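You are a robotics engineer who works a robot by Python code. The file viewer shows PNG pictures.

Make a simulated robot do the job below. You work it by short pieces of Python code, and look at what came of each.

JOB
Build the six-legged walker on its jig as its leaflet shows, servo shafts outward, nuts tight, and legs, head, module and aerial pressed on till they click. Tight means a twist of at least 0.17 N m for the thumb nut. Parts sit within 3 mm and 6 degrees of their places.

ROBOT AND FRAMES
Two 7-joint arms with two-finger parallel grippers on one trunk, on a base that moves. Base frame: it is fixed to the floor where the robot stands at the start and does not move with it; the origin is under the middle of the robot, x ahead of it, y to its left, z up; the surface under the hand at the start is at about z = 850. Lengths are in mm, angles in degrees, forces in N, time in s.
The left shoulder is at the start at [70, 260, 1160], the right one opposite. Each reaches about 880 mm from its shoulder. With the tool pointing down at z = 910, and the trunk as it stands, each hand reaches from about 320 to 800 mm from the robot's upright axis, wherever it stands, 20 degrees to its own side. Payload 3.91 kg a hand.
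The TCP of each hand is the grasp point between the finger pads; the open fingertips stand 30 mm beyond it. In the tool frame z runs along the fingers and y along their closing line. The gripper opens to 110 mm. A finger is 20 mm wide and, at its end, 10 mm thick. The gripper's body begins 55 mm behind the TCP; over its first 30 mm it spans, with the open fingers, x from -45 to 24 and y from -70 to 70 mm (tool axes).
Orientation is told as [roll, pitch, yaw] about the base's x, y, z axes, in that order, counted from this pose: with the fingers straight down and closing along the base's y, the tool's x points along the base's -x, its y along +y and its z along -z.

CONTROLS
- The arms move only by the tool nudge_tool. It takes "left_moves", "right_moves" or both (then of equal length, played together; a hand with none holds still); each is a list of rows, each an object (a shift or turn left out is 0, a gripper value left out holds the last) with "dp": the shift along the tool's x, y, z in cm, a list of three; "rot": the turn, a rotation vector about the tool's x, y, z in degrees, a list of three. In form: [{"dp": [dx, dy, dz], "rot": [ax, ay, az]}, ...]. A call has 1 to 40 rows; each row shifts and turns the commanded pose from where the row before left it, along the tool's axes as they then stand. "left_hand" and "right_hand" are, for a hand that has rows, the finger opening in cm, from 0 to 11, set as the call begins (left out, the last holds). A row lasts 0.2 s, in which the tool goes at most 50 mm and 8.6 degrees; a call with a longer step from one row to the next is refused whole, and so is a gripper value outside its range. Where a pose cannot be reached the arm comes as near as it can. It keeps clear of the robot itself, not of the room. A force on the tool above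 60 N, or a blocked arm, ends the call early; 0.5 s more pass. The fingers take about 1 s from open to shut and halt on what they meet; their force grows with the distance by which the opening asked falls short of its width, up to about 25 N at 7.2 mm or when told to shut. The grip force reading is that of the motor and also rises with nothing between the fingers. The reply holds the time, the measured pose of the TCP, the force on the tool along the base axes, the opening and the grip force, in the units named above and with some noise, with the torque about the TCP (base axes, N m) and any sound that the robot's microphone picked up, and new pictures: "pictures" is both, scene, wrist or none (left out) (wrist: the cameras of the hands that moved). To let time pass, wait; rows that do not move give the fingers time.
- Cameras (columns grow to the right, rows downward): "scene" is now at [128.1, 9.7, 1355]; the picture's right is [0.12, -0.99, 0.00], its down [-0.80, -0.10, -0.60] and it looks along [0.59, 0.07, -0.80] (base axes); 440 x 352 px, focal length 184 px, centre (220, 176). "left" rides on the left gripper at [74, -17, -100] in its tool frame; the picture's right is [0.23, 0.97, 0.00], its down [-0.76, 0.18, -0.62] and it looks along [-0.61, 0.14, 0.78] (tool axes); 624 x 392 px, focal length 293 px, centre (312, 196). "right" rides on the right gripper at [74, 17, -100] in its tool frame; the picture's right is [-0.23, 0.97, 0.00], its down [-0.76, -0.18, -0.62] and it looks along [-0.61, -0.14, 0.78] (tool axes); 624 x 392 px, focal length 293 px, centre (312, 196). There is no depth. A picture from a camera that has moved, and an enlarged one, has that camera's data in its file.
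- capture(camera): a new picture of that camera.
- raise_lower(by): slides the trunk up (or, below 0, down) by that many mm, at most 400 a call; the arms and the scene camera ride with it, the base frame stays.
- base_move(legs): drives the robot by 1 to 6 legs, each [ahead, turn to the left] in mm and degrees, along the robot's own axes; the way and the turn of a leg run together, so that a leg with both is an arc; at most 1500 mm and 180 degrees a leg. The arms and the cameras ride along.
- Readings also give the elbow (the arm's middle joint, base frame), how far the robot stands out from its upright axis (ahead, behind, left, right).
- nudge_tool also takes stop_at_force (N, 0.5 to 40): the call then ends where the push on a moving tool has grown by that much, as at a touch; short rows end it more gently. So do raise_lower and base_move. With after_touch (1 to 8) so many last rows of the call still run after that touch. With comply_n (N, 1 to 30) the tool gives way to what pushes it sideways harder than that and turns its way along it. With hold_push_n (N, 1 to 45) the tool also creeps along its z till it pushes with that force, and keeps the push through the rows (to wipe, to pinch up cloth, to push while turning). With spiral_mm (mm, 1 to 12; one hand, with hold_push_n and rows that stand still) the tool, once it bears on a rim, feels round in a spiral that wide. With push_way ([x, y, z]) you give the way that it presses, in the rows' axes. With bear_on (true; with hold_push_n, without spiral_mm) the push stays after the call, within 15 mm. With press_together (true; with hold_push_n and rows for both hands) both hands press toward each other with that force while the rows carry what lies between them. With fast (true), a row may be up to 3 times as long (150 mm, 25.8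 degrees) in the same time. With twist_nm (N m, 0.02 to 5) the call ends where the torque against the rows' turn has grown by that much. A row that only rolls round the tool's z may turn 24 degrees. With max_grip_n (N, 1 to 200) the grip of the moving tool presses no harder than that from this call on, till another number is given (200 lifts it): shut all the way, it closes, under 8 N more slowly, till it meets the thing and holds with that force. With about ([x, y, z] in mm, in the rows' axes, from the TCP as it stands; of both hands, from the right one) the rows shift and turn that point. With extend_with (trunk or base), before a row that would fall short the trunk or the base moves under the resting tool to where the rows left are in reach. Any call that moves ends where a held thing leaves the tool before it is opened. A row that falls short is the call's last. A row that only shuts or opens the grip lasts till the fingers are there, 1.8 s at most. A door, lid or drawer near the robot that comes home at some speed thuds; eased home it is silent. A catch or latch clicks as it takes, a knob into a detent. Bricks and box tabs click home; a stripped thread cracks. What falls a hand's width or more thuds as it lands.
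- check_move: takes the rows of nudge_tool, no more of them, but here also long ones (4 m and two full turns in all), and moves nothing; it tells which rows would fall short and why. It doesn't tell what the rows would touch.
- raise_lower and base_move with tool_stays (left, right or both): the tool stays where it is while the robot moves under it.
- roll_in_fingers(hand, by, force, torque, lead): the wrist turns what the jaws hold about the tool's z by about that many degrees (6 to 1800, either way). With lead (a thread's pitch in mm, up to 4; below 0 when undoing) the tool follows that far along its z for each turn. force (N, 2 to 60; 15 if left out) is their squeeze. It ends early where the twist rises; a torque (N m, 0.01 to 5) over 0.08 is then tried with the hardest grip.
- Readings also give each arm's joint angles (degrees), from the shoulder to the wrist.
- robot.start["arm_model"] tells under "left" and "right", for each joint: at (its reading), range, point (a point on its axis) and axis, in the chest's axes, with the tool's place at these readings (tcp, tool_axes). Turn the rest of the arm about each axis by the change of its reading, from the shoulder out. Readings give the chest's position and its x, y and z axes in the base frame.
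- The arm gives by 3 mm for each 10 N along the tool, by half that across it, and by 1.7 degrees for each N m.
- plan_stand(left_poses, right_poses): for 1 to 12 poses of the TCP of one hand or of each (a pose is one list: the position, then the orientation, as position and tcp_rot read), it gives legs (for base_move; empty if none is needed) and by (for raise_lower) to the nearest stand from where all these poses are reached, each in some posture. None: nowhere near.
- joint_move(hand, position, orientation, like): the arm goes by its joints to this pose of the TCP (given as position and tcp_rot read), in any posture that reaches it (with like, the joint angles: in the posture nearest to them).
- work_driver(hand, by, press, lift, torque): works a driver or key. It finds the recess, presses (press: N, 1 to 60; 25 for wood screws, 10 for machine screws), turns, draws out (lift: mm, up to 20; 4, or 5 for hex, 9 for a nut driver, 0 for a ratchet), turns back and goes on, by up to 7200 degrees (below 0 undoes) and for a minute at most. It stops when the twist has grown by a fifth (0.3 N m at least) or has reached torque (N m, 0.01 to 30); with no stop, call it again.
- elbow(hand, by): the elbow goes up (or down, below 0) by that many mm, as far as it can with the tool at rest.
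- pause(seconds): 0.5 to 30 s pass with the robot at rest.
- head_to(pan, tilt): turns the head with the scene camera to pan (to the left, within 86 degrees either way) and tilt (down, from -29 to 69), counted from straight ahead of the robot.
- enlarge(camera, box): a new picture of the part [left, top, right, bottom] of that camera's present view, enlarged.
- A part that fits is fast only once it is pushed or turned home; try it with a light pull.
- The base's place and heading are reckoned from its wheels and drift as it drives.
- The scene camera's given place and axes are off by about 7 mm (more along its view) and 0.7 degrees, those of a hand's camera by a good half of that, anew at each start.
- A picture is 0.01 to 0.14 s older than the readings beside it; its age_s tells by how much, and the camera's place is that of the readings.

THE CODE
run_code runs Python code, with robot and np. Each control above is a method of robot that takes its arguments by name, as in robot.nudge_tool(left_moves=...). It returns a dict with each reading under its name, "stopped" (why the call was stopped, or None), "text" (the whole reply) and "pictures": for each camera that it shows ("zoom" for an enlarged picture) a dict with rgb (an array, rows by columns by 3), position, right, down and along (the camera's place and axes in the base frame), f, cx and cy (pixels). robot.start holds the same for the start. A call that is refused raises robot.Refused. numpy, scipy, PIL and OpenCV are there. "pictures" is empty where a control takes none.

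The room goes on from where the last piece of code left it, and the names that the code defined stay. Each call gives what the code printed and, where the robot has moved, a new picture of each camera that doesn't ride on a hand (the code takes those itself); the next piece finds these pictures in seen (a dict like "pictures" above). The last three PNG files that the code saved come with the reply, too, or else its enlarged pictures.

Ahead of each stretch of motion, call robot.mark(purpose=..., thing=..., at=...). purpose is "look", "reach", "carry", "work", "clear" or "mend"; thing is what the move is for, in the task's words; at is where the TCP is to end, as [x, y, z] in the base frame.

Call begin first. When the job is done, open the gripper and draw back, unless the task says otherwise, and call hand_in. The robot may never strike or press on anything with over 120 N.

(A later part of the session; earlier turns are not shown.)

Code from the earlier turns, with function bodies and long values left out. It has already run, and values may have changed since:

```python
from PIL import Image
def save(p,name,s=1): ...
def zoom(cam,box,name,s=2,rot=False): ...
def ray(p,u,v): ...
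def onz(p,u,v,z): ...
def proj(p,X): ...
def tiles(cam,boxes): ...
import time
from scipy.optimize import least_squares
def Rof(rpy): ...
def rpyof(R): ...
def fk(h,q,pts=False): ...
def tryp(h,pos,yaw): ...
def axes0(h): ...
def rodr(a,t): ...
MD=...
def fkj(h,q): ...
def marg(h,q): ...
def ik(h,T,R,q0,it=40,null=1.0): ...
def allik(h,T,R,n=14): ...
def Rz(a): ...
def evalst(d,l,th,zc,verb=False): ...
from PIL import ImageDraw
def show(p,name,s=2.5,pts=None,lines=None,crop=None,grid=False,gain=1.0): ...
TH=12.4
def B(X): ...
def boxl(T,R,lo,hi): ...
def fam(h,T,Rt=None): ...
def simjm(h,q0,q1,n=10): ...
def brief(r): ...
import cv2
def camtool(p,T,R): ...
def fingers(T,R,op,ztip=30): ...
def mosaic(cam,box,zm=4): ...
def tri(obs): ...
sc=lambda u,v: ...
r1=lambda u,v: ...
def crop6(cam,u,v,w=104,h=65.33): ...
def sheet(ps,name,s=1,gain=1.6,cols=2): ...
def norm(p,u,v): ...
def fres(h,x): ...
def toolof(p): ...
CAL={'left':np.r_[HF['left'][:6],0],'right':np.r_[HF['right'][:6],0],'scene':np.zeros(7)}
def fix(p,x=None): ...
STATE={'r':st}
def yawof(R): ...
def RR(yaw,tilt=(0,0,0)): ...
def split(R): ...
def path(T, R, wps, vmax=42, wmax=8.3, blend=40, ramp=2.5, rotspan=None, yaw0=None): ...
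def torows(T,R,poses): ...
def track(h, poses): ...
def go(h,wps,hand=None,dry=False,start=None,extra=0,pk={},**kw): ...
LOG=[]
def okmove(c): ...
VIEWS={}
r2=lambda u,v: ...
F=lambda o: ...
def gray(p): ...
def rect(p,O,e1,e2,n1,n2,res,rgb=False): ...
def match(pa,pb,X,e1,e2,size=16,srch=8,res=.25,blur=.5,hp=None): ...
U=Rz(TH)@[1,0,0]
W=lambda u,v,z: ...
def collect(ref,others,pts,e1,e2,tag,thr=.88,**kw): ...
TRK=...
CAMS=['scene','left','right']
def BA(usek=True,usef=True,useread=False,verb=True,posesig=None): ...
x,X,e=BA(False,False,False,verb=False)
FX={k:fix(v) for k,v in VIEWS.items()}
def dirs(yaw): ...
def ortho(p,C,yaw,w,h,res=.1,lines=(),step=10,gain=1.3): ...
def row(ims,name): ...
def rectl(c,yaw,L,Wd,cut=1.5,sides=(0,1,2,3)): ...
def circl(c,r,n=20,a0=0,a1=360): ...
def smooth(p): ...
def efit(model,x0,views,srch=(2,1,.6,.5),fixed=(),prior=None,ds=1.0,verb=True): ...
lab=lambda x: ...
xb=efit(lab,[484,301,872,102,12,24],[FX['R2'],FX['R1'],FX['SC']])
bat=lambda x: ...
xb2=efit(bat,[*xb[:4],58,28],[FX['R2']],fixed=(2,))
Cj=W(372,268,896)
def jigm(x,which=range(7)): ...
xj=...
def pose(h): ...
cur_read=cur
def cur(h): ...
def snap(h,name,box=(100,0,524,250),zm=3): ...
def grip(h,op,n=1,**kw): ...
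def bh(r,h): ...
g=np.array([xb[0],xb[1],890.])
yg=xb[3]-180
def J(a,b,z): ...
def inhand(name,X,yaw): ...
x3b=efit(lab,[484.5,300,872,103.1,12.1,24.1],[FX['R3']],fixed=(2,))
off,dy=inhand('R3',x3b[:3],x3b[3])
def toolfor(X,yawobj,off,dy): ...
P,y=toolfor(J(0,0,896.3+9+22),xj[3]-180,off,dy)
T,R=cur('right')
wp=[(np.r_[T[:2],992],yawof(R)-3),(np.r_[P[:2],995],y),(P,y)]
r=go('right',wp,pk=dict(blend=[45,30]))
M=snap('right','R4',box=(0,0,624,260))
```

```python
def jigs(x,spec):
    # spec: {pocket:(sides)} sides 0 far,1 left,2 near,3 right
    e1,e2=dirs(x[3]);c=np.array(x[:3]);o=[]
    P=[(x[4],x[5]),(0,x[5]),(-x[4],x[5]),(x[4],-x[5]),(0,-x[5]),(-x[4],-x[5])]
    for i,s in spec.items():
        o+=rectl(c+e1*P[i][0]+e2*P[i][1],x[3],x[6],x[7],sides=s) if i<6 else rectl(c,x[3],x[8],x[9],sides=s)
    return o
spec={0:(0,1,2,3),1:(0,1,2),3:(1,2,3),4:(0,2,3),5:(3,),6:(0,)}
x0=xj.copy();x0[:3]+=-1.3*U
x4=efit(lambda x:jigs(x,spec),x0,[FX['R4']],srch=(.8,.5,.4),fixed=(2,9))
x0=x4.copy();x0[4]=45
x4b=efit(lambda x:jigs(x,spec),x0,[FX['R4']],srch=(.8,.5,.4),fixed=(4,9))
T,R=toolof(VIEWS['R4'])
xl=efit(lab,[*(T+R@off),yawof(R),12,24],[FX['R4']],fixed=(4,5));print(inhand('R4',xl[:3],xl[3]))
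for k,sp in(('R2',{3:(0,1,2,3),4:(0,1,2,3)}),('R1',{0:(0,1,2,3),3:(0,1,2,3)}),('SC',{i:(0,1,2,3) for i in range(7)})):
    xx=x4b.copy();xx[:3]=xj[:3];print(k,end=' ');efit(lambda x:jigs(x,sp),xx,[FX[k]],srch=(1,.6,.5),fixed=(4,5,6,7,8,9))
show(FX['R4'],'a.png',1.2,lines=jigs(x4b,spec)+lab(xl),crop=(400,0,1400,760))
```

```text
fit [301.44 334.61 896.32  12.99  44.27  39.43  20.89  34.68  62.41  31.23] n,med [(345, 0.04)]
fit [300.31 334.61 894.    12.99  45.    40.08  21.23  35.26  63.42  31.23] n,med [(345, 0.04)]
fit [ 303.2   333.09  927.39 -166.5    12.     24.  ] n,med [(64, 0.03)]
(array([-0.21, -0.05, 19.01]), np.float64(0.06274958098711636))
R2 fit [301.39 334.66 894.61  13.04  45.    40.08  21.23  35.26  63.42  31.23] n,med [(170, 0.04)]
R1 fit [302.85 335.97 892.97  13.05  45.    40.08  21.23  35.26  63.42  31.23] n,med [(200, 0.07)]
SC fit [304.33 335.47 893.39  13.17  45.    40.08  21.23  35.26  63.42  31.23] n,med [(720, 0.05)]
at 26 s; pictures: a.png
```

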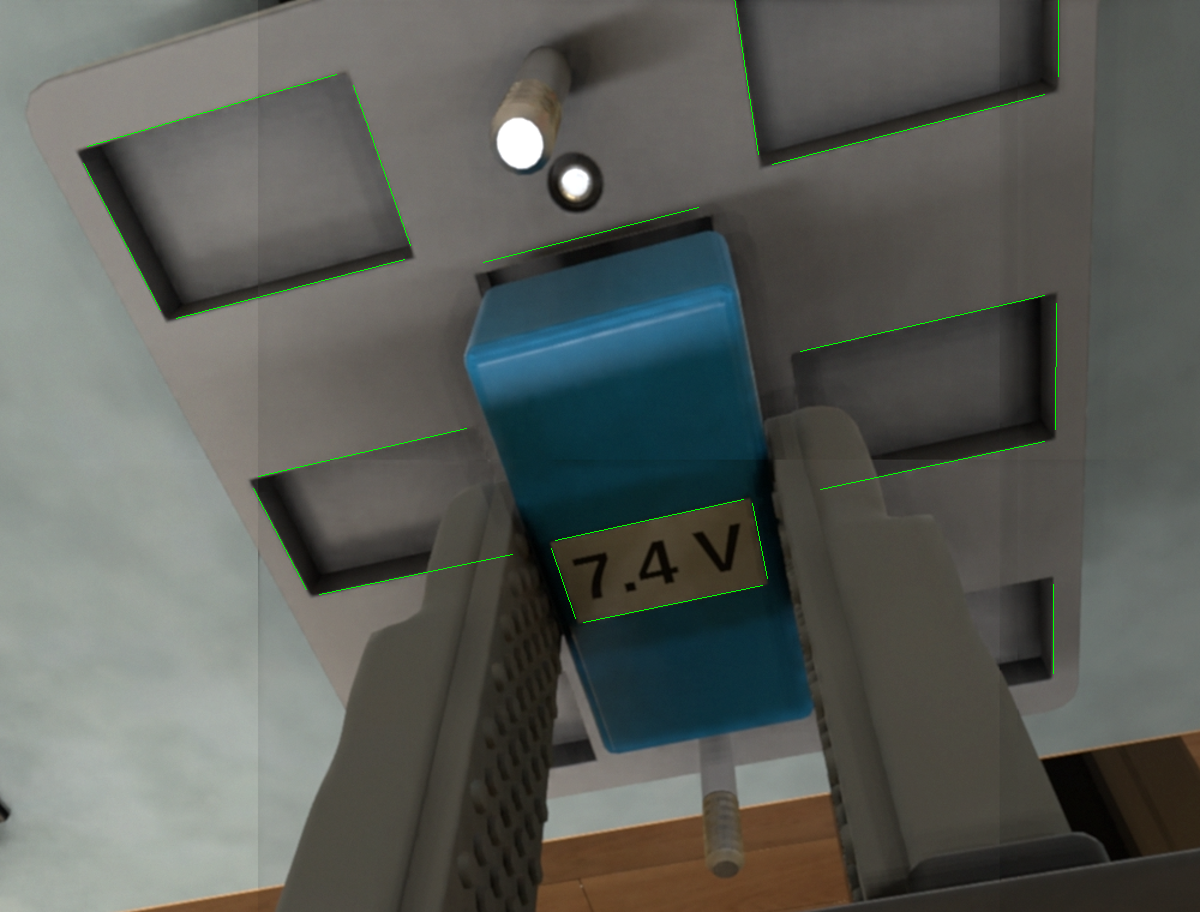

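```python
xj=np.array([300.31,334.61,894.0,13.0,45,40,21.2,35.2,61.2,31.2]);JZ=894.
off,dy=inhand('R4',xl[:3],xl[3])
P,y=toolfor(J(0,0,JZ+2.5+22),xj[3]-180,off,dy)
r=go('right',[(P,y)],pk=dict(vmax=8,ramp=1));bh(r,'right')
M=snap('right','R5',box=(100,0,500,240),zm=3)
spec={0:(0,1,2,3),1:(0,1),3:(1,2,3),4:(0,3),5:(3,)}
x5=efit(lambda x:jigs(x,spec),xj,[M],srch=(1.2,.6,.4),fixed=(4,5,6,7,8,9))
T,R=toolof(VIEWS['R5']);xl=efit(lab,[*(T+R@off),yawof(R),12,24],[M],fixed=(4,5));print(inhand('R5',xl[:3],xl[3]))
show(M,'a.png',1.2,lines=jigs(x5,spec)+lab(xl))
```

```text
t=26.7 r p=[300.5, 334.6, 939.6] rot=[-0.1, -0.1, -167.5] F=[0.7, 0.0, -0.8] M=[0.04, -0.02, 0.02] open=29.2 gf=25.0 q=[96, -10, -110, 106, -68, -1, 37] cz=1270.1
R5 cam-tool [300.8 335.4 938. ] [  -0.11   -0.17 -167.53] minus reading [ 0.3  0.8 -1.6] [-0.01 -0.07 -0.03]
fit [300.15 334.49 894.97  13.04  45.    40.    21.2   35.2   61.2   31.2 ] n,med [(267, 0.03)]
fit [ 300.55  335.47  918.93 -167.46   12.     24.  ] n,med [(64, 0.03)]
(array([-0.22, -0.06, 19.03]), np.float64(0.06260420445542536))
at 27 s; pictures: scene, a.png
```

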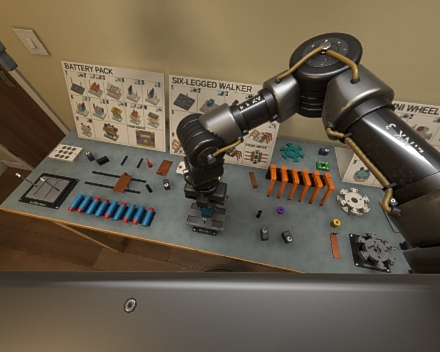

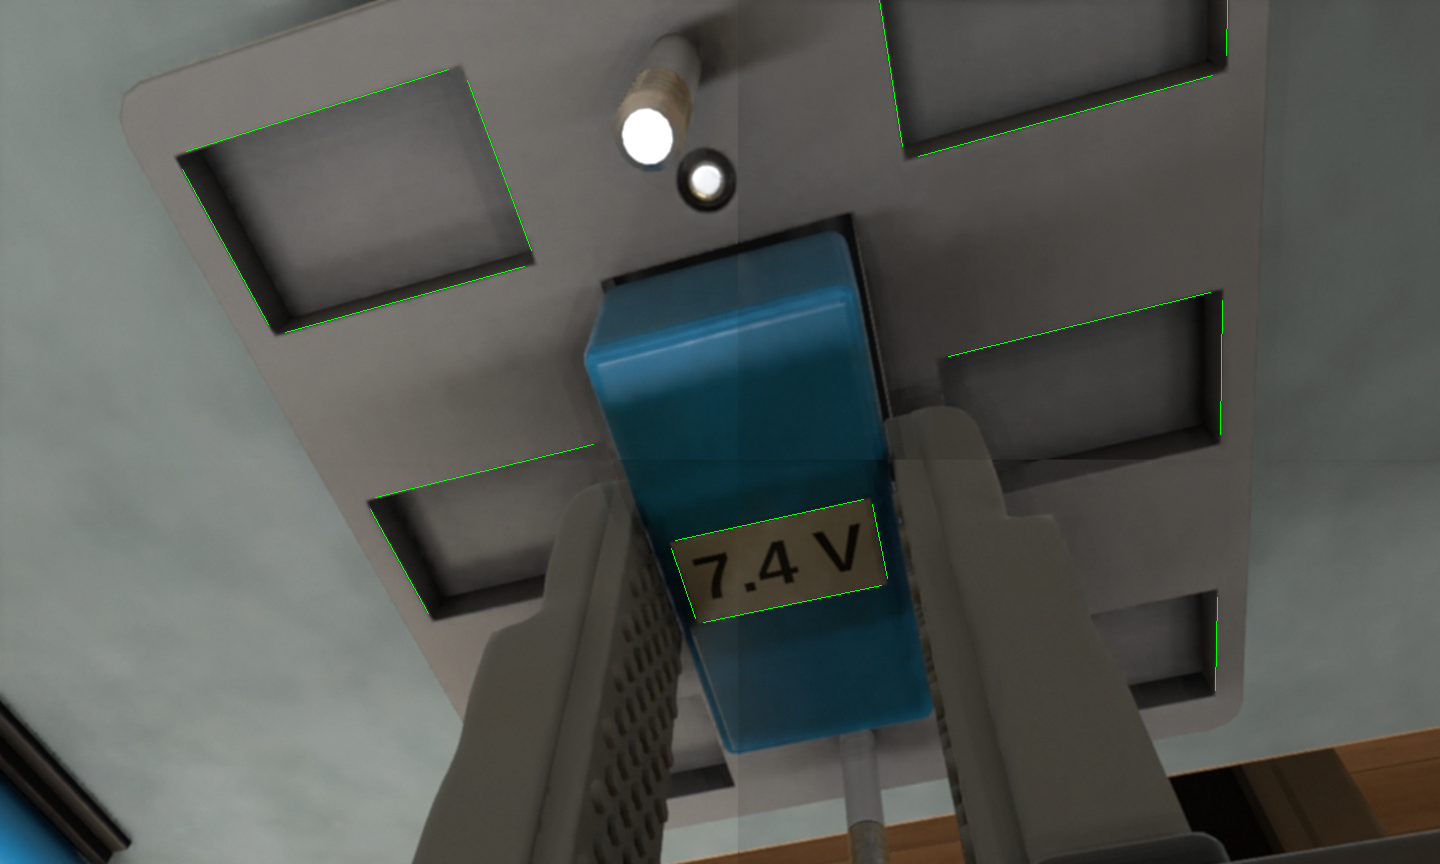

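```python
def settle(h):
    a=None
    for i in range(8):
        b=np.array(robot.capture(camera=h)['pictures'][h]['position'])
        if a is not None and np.abs(a-b).max()<.06: break
        a=b;time.sleep(.25)
_snap=snap
def snap(h,name,**kw):
    settle(h);return _snap(h,name,**kw)
def cur(h): settle(h);return pose(h)
def lower(h,d,dyaw,depth,force=4,step=2.5,hold=1,**kw):
    # sideways correction d (base xy) first, then straight down by depth, ending at a touch
    T,R=cur(h);R2=Rz(dyaw)@R;T2=T+np.r_[d[:2],0];n=int(np.ceil(depth/step))
    poses=[(T2-[0,0,.3],R2)]*hold+[(T2-[0,0,depth*(i+1)/n],R2) for i in range(n)]
    r=robot.nudge_tool(**{h+'_moves':torows(T,R,poses)},stop_at_force=force,**kw);STATE['r']=r;LOG.append(r);bh(r,h);return r
print(cur('right')[0])
r=lower('right',x5[:2]-xl[:2],0.5,12,hold=2)
M=snap('right','R6',box=(100,0,500,240),zm=3)
x6=efit(lambda x:jigs(x,spec),xj,[M],srch=(1.2,.6,.4),fixed=(4,5,6,7,8,9))
T,R=toolof(VIEWS['R6']);xl=efit(lab,[*(T+R@off),yawof(R),12,24],[M],fixed=(4,5));print(inhand('R6',xl[:3],xl[3]))
show(M,'a.png',1,lines=jigs(x6,spec)+lab(xl))
```

```text
[300.84 335.43 937.96]
t=28.1 r p=[300.5, 334.0, 937.7] rot=[0.0, 0.0, -167.0] F=[0.6, 0.0, -0.7] M=[0.01, -0.01, -0.01] open=29.2 gf=24.7 q=[95, -10, -111, 106, -68, -1, 36] cz=1270.0 stopped in row 4 (right hand): the force on the tool changed by as much as was asked; the commanded pose now lies on the row's line, as far along as the tool got
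R6 cam-tool [301.2 335.1 935.9] [   0.     -0.13 -166.97] minus reading [ 0.7  1.1 -1.8] [ 0.   -0.13  0.03]
fit [300.56 334.74 894.07  12.95  45.    40.    21.2   35.2   61.2   31.2 ] n,med [(269, 0.04)]
fit [ 300.96  335.11  916.81 -166.96   12.     24.  ] n,med [(64, 0.03)]
(array([-0.24, -0.06, 19.06]), np.float64(0.004204284763943633))
at 28 s; pictures: scene, a.png
```

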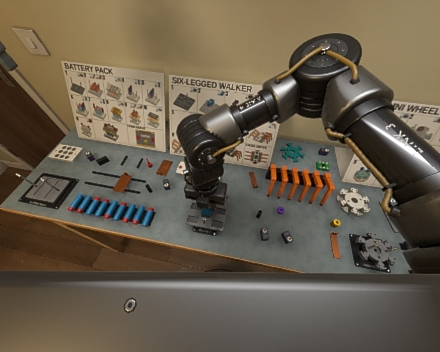

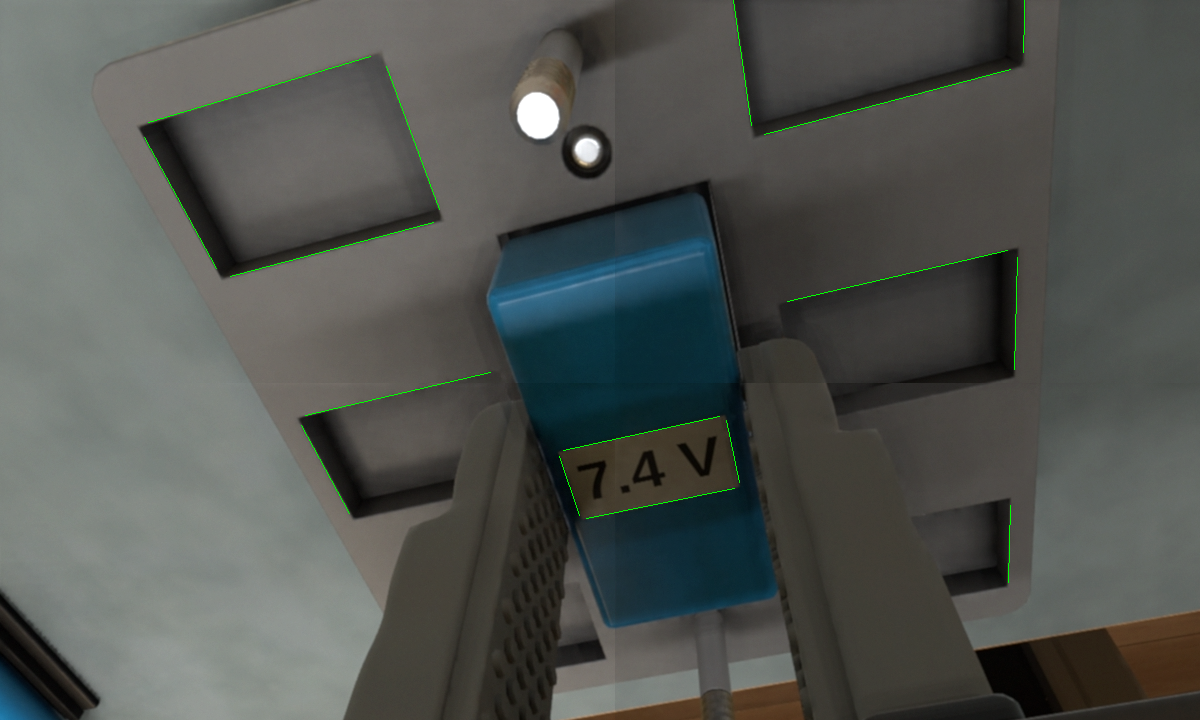

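```python
r=lower('right',(x6[:2]-xl[:2])*1.2,0,10,hold=2,force=5)
M=snap('right','R7',box=(100,0,500,240),zm=3)
x7=efit(lambda x:jigs(x,spec),xj,[M],srch=(1.2,.6,.4),fixed=(4,5,6,7,8,9))
T,R=toolof(VIEWS['R7']);xl=efit(lab,[*(T+R@off),yawof(R),12,24],[M],fixed=(4,5));print(inhand('R7',xl[:3],xl[3]))
show(M,'a.png',1,lines=jigs(x7,spec)+lab(xl))
```

```text
t=29.9 r p=[299.4, 334.3, 929.4] rot=[0.0, 0.0, -167.0] F=[-0.1, -0.1, 0.3] M=[-0.04, -0.06, 0.04] open=29.2 gf=24.4 q=[95, -10, -111, 106, -68, -1, 36] cz=1270.0 stopped in row 6 (right hand): the force on the tool changed by as much as was asked; the commanded pose now lies on the row's line, as far along as the tool got
R7 cam-tool [301.2 334.1 930.5] [   0.03   -0.06 -167.03] minus reading [ 1.8 -0.2  1.1] [ 0.03 -0.06 -0.03]
fit [300.74 334.2  894.87  12.88  45.    40.    21.2   35.2   61.2   31.2 ] n,med [(270, 0.04)]
fit [ 300.88  334.08  911.34 -167.03   12.     24.  ] n,med [(64, 0.02)]
(array([-0.28, -0.07, 19.12]), np.float64(0.00015433933265285305))
at 30 s; pictures: scene, a.png
```

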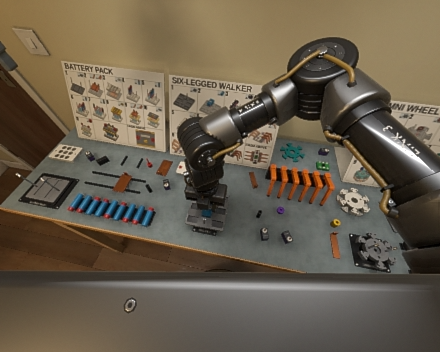

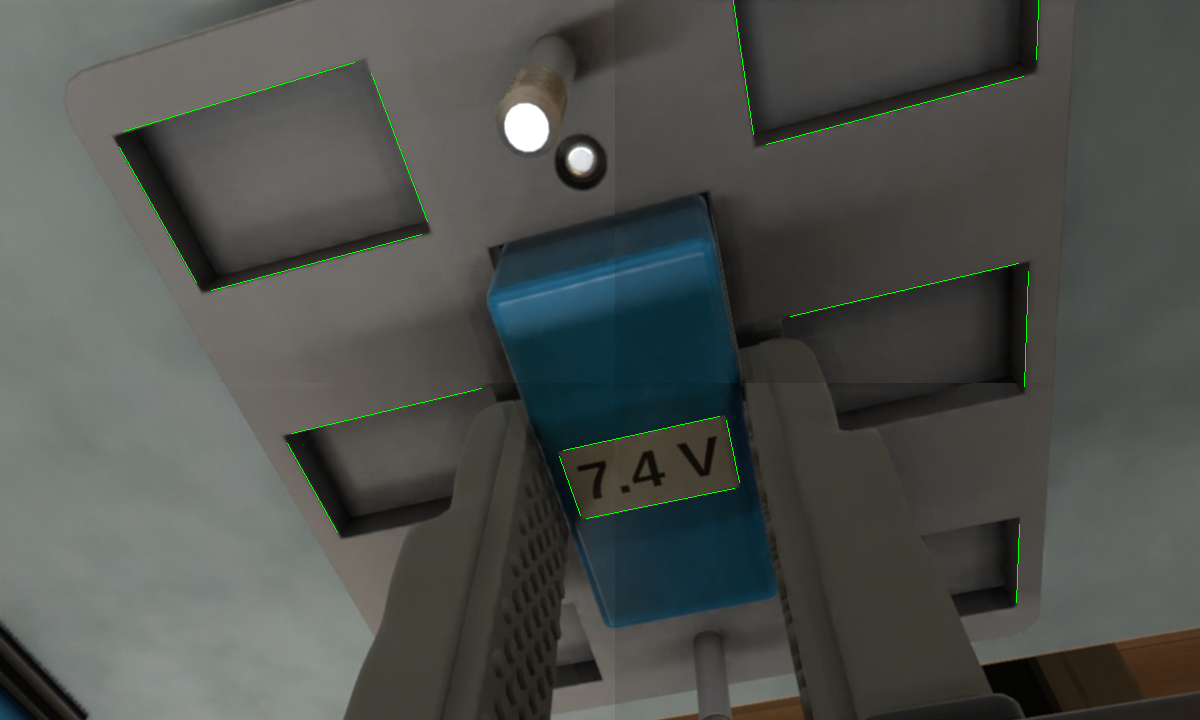

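```python
fs=FX['SC']
SV={}
def servo_guess(p,uv_shaft,z=876.5): return onz(p,*uv_shaft,z)
cands={'sL':onz(fs,146+850,200+150,876),'s1':onz(fs,740+850,497+150,876),'s2':onz(fs,879+850,515+150,876),'s5':onz(FX['L1'],818/.8,276/.8,876),'s3':onz(fs,1095+850,5+150,876),'s4':onz(fs,1282*2,605*2-750,876)}
ims=[]
for k,c in cands.items():
    print(k,c,B(c));ims.append(ortho(FX['L1'] if k=='s5' else fs,c,0,64,64,.125))
row(ims[:3],'a.png');row(ims[3:],'b.png')
r=STATE['r'];C=np.array(r['chest axes']).T;c0=np.array(r['chest position']);qL=np.array(r['left_joint angles'])
def jm_eval(h,q0,q1):
    Ts=[fkj(h,np.array(q0)*(1-s)+np.array(q1)*s) for s in np.linspace(0,1,21)];P=np.array([t[0] for t in Ts]);d=P[-1]-P[0]
    t=np.clip((P-P[0])@d/(d@d),0,1);dev=np.linalg.norm(P-P[0]-t[:,None]*d,axis=1).max();sink=min(P[0,2],P[-1,2])-P[:,2].min()
    Pw=np.array([B(C@p+c0) for p in P]);tilt=max(np.degrees(np.arccos(-t[1][2,2])) for t in Ts)
    return round(dev),round(sink),'minz',Pw[:,2].min().round(),'maxu',Pw[:,0].max().round(),'tilt',round(tilt)
for p in [(440,440,1000),(440,500,1050),(420,600,1050),(400,650,1100),(480,750,1050),(510,800,1000),(400,750,1100),(350,700,1150),(330,750,1200)]:
    T=C.T@(W(*p)-c0)
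    q,e,P=ik('left',T,C.T@RR(250),[118,40,-130,90,-60,30,0],50,2);print(p,q.round(),round(e,1),jm_eval('left',qL,q))
```

```text
sL [336.78 527.33 876.  ] [442.16 442.72 876.  ]
s1 [312.32 139.64 876.  ] [335.02  69.32 876.  ]
s2 [333.49  70.54 876.  ] [340.86  -2.72 876.  ]
s5 [319.65 892.16 876.  ] [503.77 802.71 876.  ]
s3 [749.95  11.83 876.  ] [ 735.   -149.49  876.  ]
s4 [ 655.65 -349.63  876.  ] [ 565.28 -482.27  876.  ]
(440, 440, 1000) [ 110.   26. -123.  114.  -61.    7.   41.] 0.0 (282, 39, 'minz', np.float64(961.0), 'maxu', np.float64(440.0), 'tilt', 38)
(440, 500, 1050) [ 117.   33. -125.  114.  -64.   14.   32.] 0.0 (275, 55, 'minz', np.float64(995.0), 'maxu', np.float64(440.0), 'tilt', 38)
(420, 600, 1050) [ 119.   46. -128.  110.  -69.   13.   16.] 0.0 (277, 59, 'minz', np.float64(991.0), 'maxu', np.float64(420.0), 'tilt', 33)
(400, 650, 1100) [ 129.   51. -132.  108.  -74.   19.    7.] 0.0 (269, 79, 'minz', np.float64(1021.0), 'maxu', np.float64(400.0), 'tilt', 34)
(480, 750, 1050) [ 113.   44. -131.   70.  -72.   23.  -20.] 0.0 (304, 104, 'minz', np.float64(946.0), 'maxu', np.float64(480.0), 'tilt', 35)
(510, 800, 1000) [ 100.   36. -132.   42.  -71.   32.  -36.] 0.0 (330, 125, 'minz', np.float64(875.0), 'maxu', np.float64(510.0), 'tilt', 36)
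(400, 750, 1100) [ 128.   55. -135.   90.  -78.   21.  -15.] 0.0 (264, 96, 'minz', np.float64(1004.0), 'maxu', np.float64(400.0), 'tilt', 33)
(350, 700, 1150) [ 143.   58. -139.  108.  -81.   24.   -3.] 0.0 (237, 97, 'minz', np.float64(1053.0), 'maxu', np.float64(387.0), 'tilt', 35)
(330, 750, 1200) [ 154.   57. -147.   99.  -84.   29.  -17.] 18.5 (209, 139, 'minz', np.float64(1067.0), 'maxu', np.float64(387.0), 'tilt', 39)
at 30 s; pictures: a.png, b.png
```

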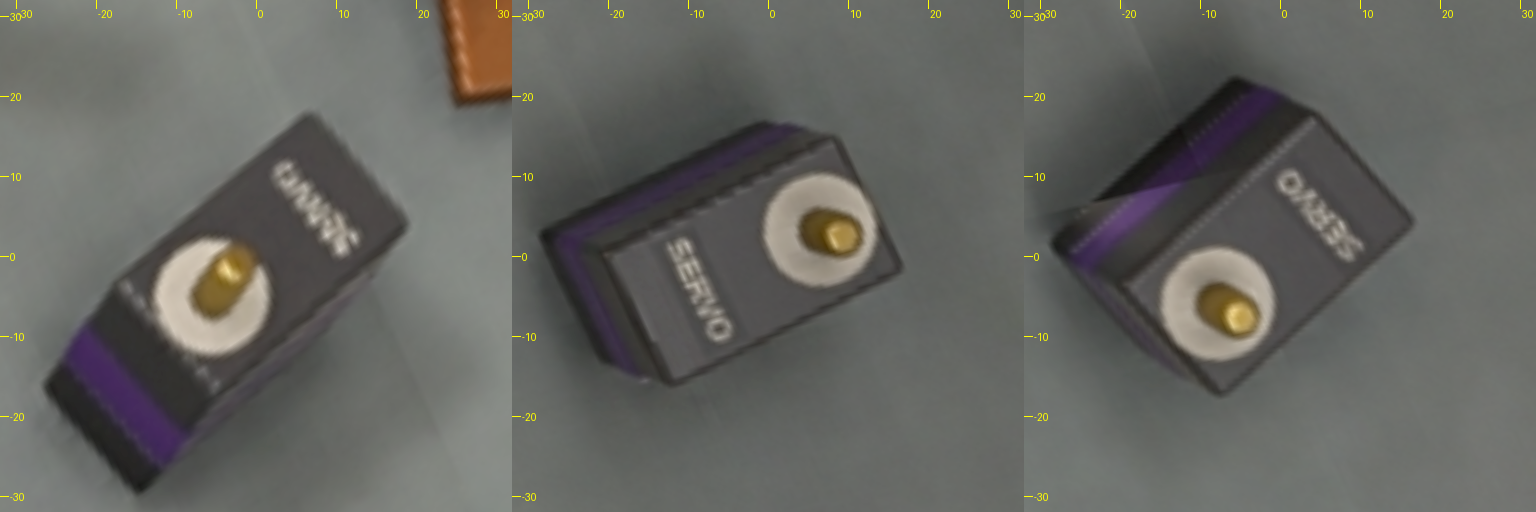

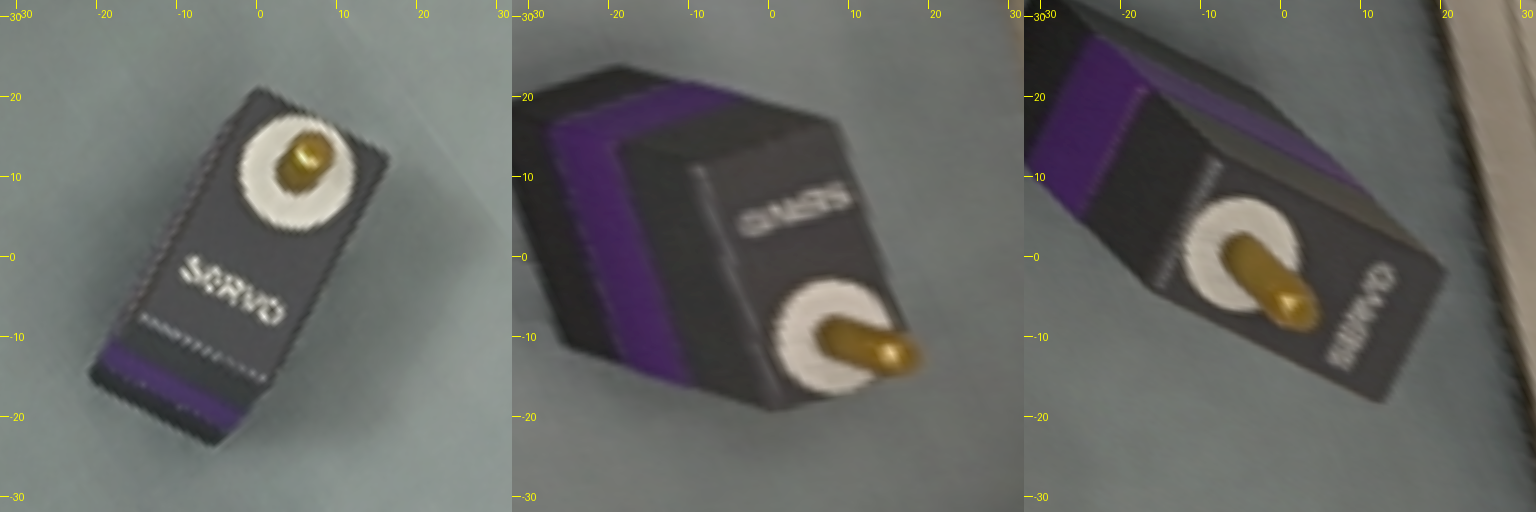

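```python
SV={'sL':(cands['sL']+[.5,0,0],222),'s1':(cands['s1']+[-2,-.5,0],26),'s2':(cands['s2']+[-1.5,.5,0],228),'s5':(cands['s5']+[1,2.5,0],64),'s3':(cands['s3']+[4.5,-1,0],290),'s4':(cands['s4']+[2.5,-2.5,0],155)}
def ikw(h,p,yaw,seed,zc=None,tilt=(0,0,0)):
    r=STATE['r'];C=np.array(r['chest axes']).T;c=np.array(r['chest position'],float)
    if zc:c[2]=zc
    return ik(h,C.T@(np.array(p,float)-c),C.T@RR(yaw,tilt),seed,50,2)[:2]
sA=[115,10,-122,100,-60,20,0]
for h,n,k,pk in[('left','sL',0,J(-45,40,930)),('left','s5',0,J(0,40,930)),('right','s1',0,J(45,40,930)),('right','s2',1,J(-45,-40,930)),('right','s3',1,J(0,-40,930)),('right','s4',1,J(45,-40,930))]:
    p,hd=SV[n];tgt=103 if k==0 else 283
    for o in(0,180):
        s=np.array(sA,float);out=[]
        for pp,yy in((np.r_[p[:2],890],hd+o),(pk,tgt+o)):
            best=min([ikw(h,pp,yy,np.r_[s[:6],a],1330 if n in('s1','s2') else None) for a in(-110,0,110)],key=lambda t:t[1]);out.append((best[0].round().astype(int).tolist(),round(best[1],1)))
        print(n,'yaw',(hd+o)%360,'->',(tgt+o)%360,out)
```

```text
sL yaw 222 -> 103 [([93, 26, -121, 105, -61, -5, 6], np.float64(0.0)), ([99, 4, -122, 131, -60, -12, -69], np.float64(0.0))]
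sL yaw 42 -> 283 [([100, 21, -133, 106, -50, -2, -171], np.float64(0.0)), ([99, 4, -122, 131, -60, -12, 111], np.float64(0.0))]
s5 yaw 64 -> 103 [([85, 33, -128, 29, -63, 32, 136], np.float64(0.0)), ([99, 6, -121, 122, -60, -7, -79], np.float64(0.0))]
s5 yaw 244 -> 283 [([85, 33, -129, 31, -61, 33, -43], np.float64(0.0)), ([99, 6, -121, 122, -60, -7, 101], np.float64(0.0))]
s1 yaw 26 -> 103 [([81, 10, -127, 128, -63, -30, -159], np.float64(0.0)), ([87, -15, -116, 84, -65, -1, 110], np.float64(0.0))]
s1 yaw 206 -> 283 [([81, 11, -126, 128, -64, -30, 21], np.float64(0.0)), ([87, -15, -116, 84, -65, -1, -70], np.float64(0.0))]
s2 yaw 228 -> 283 [([79, 25, -127, 133, -64, -35, -11], np.float64(0.0)), ([88, -11, -119, 113, -65, -13, -48], np.float64(0.0))]
s2 yaw 48 -> 103 [([79, 25, -127, 133, -64, -35, 169], np.float64(0.0)), ([87, -11, -118, 113, -65, -13, 132], np.float64(0.0))]
s3 yaw 290 -> 283 [([88, 25, -132, 40, -58, 30, -152], np.float64(0.0)), ([99, -7, -117, 114, -61, -3, -51], np.float64(0.0))]
s3 yaw 110 -> 103 [([86, 25, -126, 36, -63, 28, 23], np.float64(0.0)), ([98, -7, -117, 114, -61, -3, 129], np.float64(0.0))]
s4 yaw 155 -> 283 [([85, 68, -117, 51, -64, 18, -54], np.float64(0.0)), ([99, -4, -118, 107, -60, 0, -60], np.float64(0.0))]
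s4 yaw 335 -> 103 [([85, 68, -116, 51, -64, 17, 126], np.float64(0.0)), ([99, -4, -118, 107, -61, 0, 120], np.float64(0.0))]
at 30 s; pictures: none, as the robot has not moved
```

```python
pL=np.r_[SV['sL'][0][:2],985]
qE,e=ikw('left',pL,222,[110,20,-122,105,-61,5,6]);print(qE.round(),e)
def jpath(q0,q1,n=10): return [fkj('left',np.array(q0)*(1-s)+np.array(q1)*s) for s in np.linspace(0,1,n+1)]
rg=MD['left']['rg']
def cost(qv):
    Ts=jpath(qL,qv,6)+jpath(qv,qE,6)[1:];P=np.array([t[0] for t in Ts]);zw=P[:,2]+c0[2]
    L=np.linalg.norm(np.diff(P,axis=0),axis=1).sum();tl=np.array([np.degrees(np.arccos(-t[1][2,2])) for t in Ts])
    return L+3*np.maximum(0,985-zw).sum()+.5*tl.mean()*6+.3*(np.abs(qv-qL).max()+np.abs(qE-qv).max())+5*np.maximum(0,6-marg('left',qv)).sum()
from scipy.optimize import minimize
s=minimize(cost,(qL+qE)/2,method='Powell',options=dict(maxfev=2500));qv=s.x;print(qv.round(),s.fun)
print(jm_eval('left',qL,qv),jm_eval('left',qv,qE))
for t in jpath(qL,qv,5)+jpath(qv,qE,5)[1:]: print(B(C@t[0]+c0).round(),B(C@t[1][:,2]).round(2),B(C@t[3][3]+c0).round())
Tv,Rv,_,_=fkj('left',qv);Tv=C@Tv+c0;Rv=C@Rv;print(Tv,rpyof(Rv))
```

```text
[ 107.   26. -123.  113.  -61.    5.   12.] 4.96475870831641e-13
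[  5. 115.  20. 129. -64.  25. 154.] 713.3190330385921
(35, 0, 'minz', np.float64(1240.0), 'maxu', np.float64(387.0), 'tilt', 27) (72, 5, 'minz', np.float64(980.0), 'maxu', np.float64(443.0), 'tilt', 44)
[ 387.  687. 1315.] [ 0. -0. -1.] [ 137.  639. 1556.]
[ 362.  697. 1302.] [ 0.06 -0.   -1.  ] [  95.  666. 1546.]
[ 343.  697. 1285.] [ 0.13 -0.01 -0.99] [  57.  691. 1529.]
[ 330.  688. 1268.] [ 0.22 -0.04 -0.97] [  23.  713. 1505.]
[ 322.  668. 1253.] [ 0.32 -0.08 -0.94] [  -5.  733. 1474.]
[ 318.  640. 1240.] [ 0.43 -0.13 -0.89] [ -25.  750. 1440.]
[ 321.  654. 1153.] [ 0.47 -0.35 -0.81] [ -37.  785. 1321.]
[ 364.  581. 1073.] [ 0.38 -0.56 -0.73] [  34.  791. 1226.]
[ 402.  470. 1025.] [ 0.17 -0.64 -0.75] [ 154.  766. 1200.]
[416. 404. 991.] [-0.01 -0.46 -0.89] [ 269.  707. 1252.]
[443. 443. 985.] [-0. -0. -1.] [ 334.  622. 1360.]
[ 173.51  693.34 1240.24] [-16.53 -21.24  34.48]
at 30 s; pictures: none, as the robot has not moved
```

```python
robot.mark(purpose='clear',thing='battery',at=list(W(415,60,1000)))
r=grip('right',40);bh(r,'right')
T,R=cur('right')
r=go('right',[(np.r_[T[:2],995],193),(W(415,60,1000),206)],pk=dict(yaw0=193,blend=35));bh(r,'right')
M=snap('right','R8',box=(0,0,624,260));show(M,'a.png',.8)
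robot.mark(purpose='reach',thing='servo left of the jig',at=list(pL))
r=robot.joint_move(hand='left',position=list(Tv),orientation=list(rpyof(Rv)),like=list(qv));STATE['r']=r;bh(r,'left')
print(jm_eval('left',r['left_joint angles'],qE))
```

```text
t=30.7 r p=[299.4, 334.5, 929.3] rot=[0.0, 0.1, -167.0] F=[1.0, 1.0, -0.3] M=[-0.04, -0.01, 0.01] open=40.1 gf=0.0 q=[95, -11, -111, 106, -68, -1, 36] cz=1270.1
t=33.1 r p=[392.4, 147.5, 998.4] rot=[0.0, 0.2, -153.6] F=[0.7, -1.2, 0.0] M=[0.05, 0.01, -0.06] open=40.1 gf=0.0 q=[104, 23, -111, 134, -70, -1, 16] cz=1269.8
R8 cam-tool [392.7 148.4 999.3] [   0.03    0.02 -153.72] minus reading [0.3 0.9 0.9] [ 0.03 -0.18 -0.12]
t=34.9 l p=[173.2, 694.0, 1241.2] rot=[-16.7, -21.4, 34.6] F=[0.1, -0.3, 0.2] M=[-0.01, -0.02, 0.03] open=110.0 gf=0.0 q=[5, 114, 21, 129, -64, 25, 154] cz=1269.4
(72, 5, 'minz', np.float64(980.0), 'maxu', np.float64(443.0), 'tilt', 44)
at 35 s; pictures: scene, a.png
```

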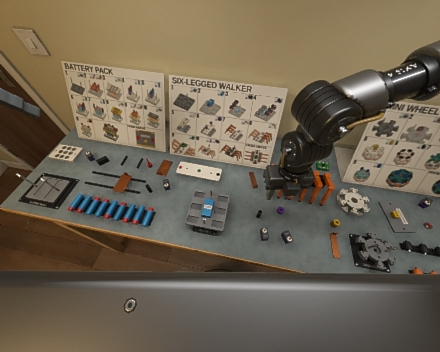

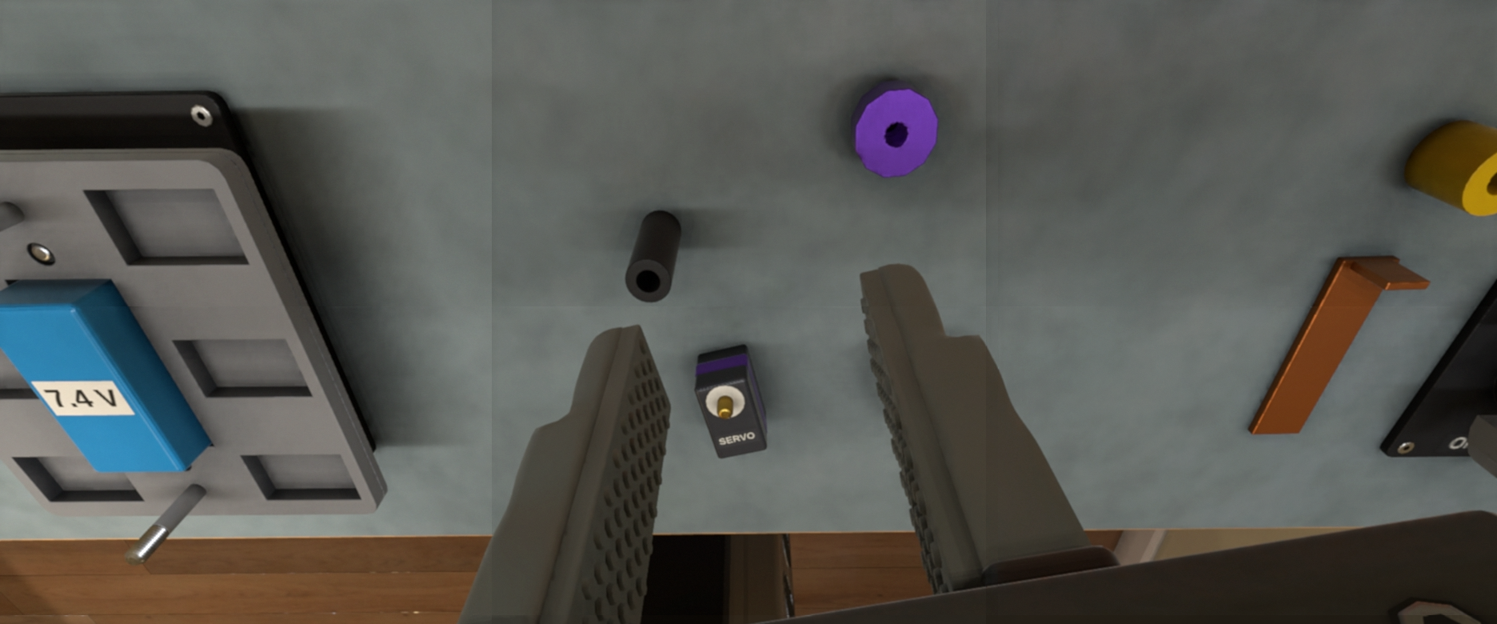

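```python
r=robot.joint_move(hand='left',position=list(pL),orientation=[0,0,222-360],like=list(qE));STATE['r']=r;bh(r,'left')
M=snap('left','L2',box=(0,0,624,260));show(M,'a.png',.8,lines=jigs(xj,{i:(0,1,2,3) for i in range(6)}))
```

```text
t=39.1 l p=[338.5, 527.1, 985.2] rot=[-0.1, -0.2, -138.1] F=[-0.6, -0.1, -1.6] M=[0.03, -0.01, 0.04] open=110.0 gf=0.1 q=[106, 27, -120, 112, -64, 5, 11] cz=1268.6
L2 cam-tool [337.2 528.1 983.8] [  -0.16   -0.16 -138.16] minus reading [-1.3  1.  -1.4] [-0.06  0.04 -0.06]
at 39 s; pictures: scene, a.png
```

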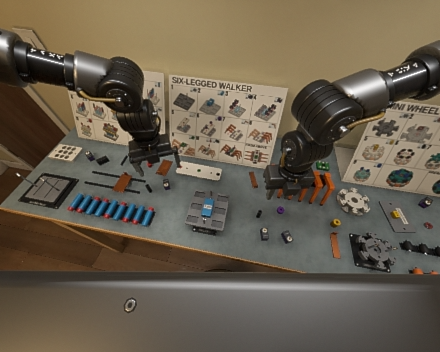

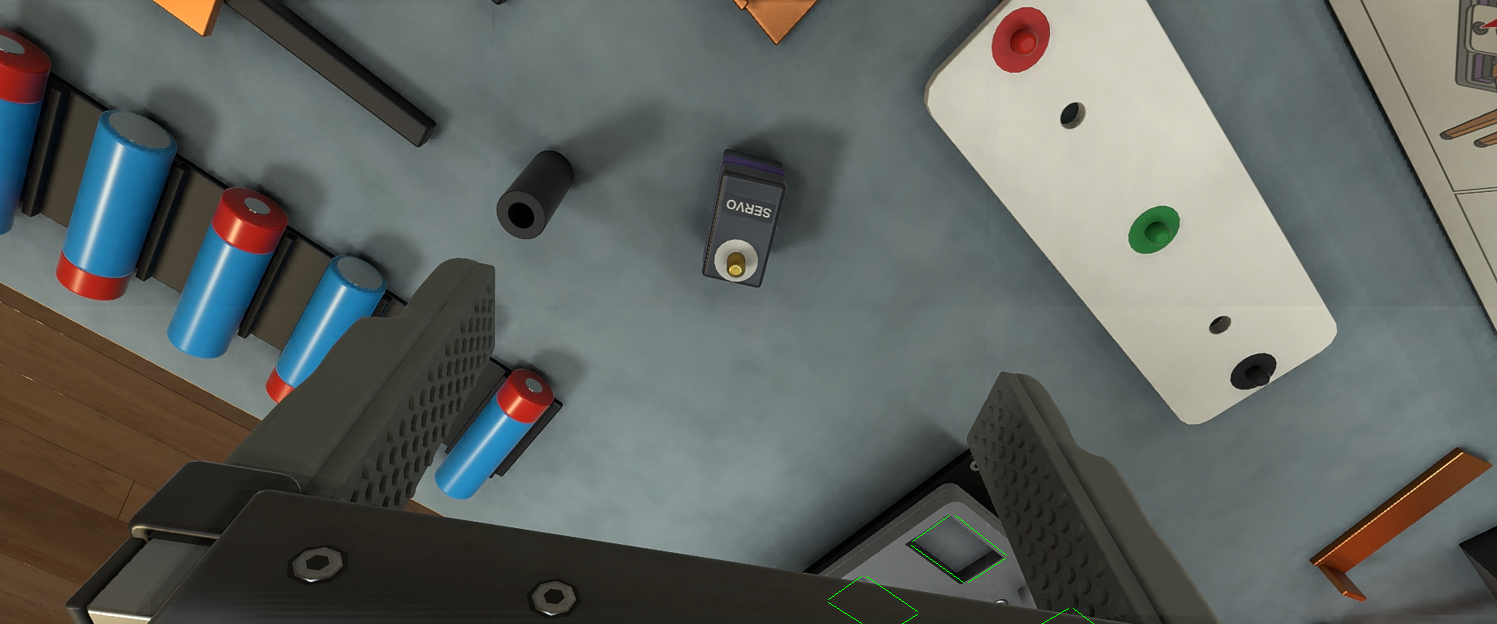

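```python
def look(h,X,zm=6,name=None):
    if h!='scene': settle(h)
    b=robot.capture(camera=h)['pictures'][h];b['cam']=h;u,v=proj(fix(b),X);Wd,H=(440,352) if h=='scene' else (624,392)
    w,hh=Wd/zm,H/zm;a=min(max(0,u-w/2),Wd-w);c=min(max(0,v-hh/2),H-hh)
    p=robot.enlarge(camera=h,box=[a,c,a+w,c+hh])['pictures']['zoom'];p['cam']=h
    for k in('position','right','down','along'):p[k]=np.array(p[k],float)
    p['read']=STATE['r'];q=fix(p);q['tool']=toolof(p) if h!='scene' else None
    if name: VIEWS[name]=p;FX[name]=q
    return q
M=look('left',SV['sL'][0],5,'L2z')
def disc(x): return circl(x[:3],x[3],24)
xd=efit(disc,[*(SV['sL'][0]+9*dirs(222)[0]),7.1],[M,FX['SC'],FX['R1']],srch=(2,1.2,.7,.5))
row([ortho(M,xd[:3]-9*dirs(222)[0],222,60,40,.075,disc(xd),step=5)],'a.png');show(M,'b.png',1.6,gain=1.5)
```

```text
fit [331.13 521.82 876.69   7.12] n,med [(27, 0.14), (48, 0.08), (48, 0.08)]
at 39 s; pictures: a.png, b.png
```

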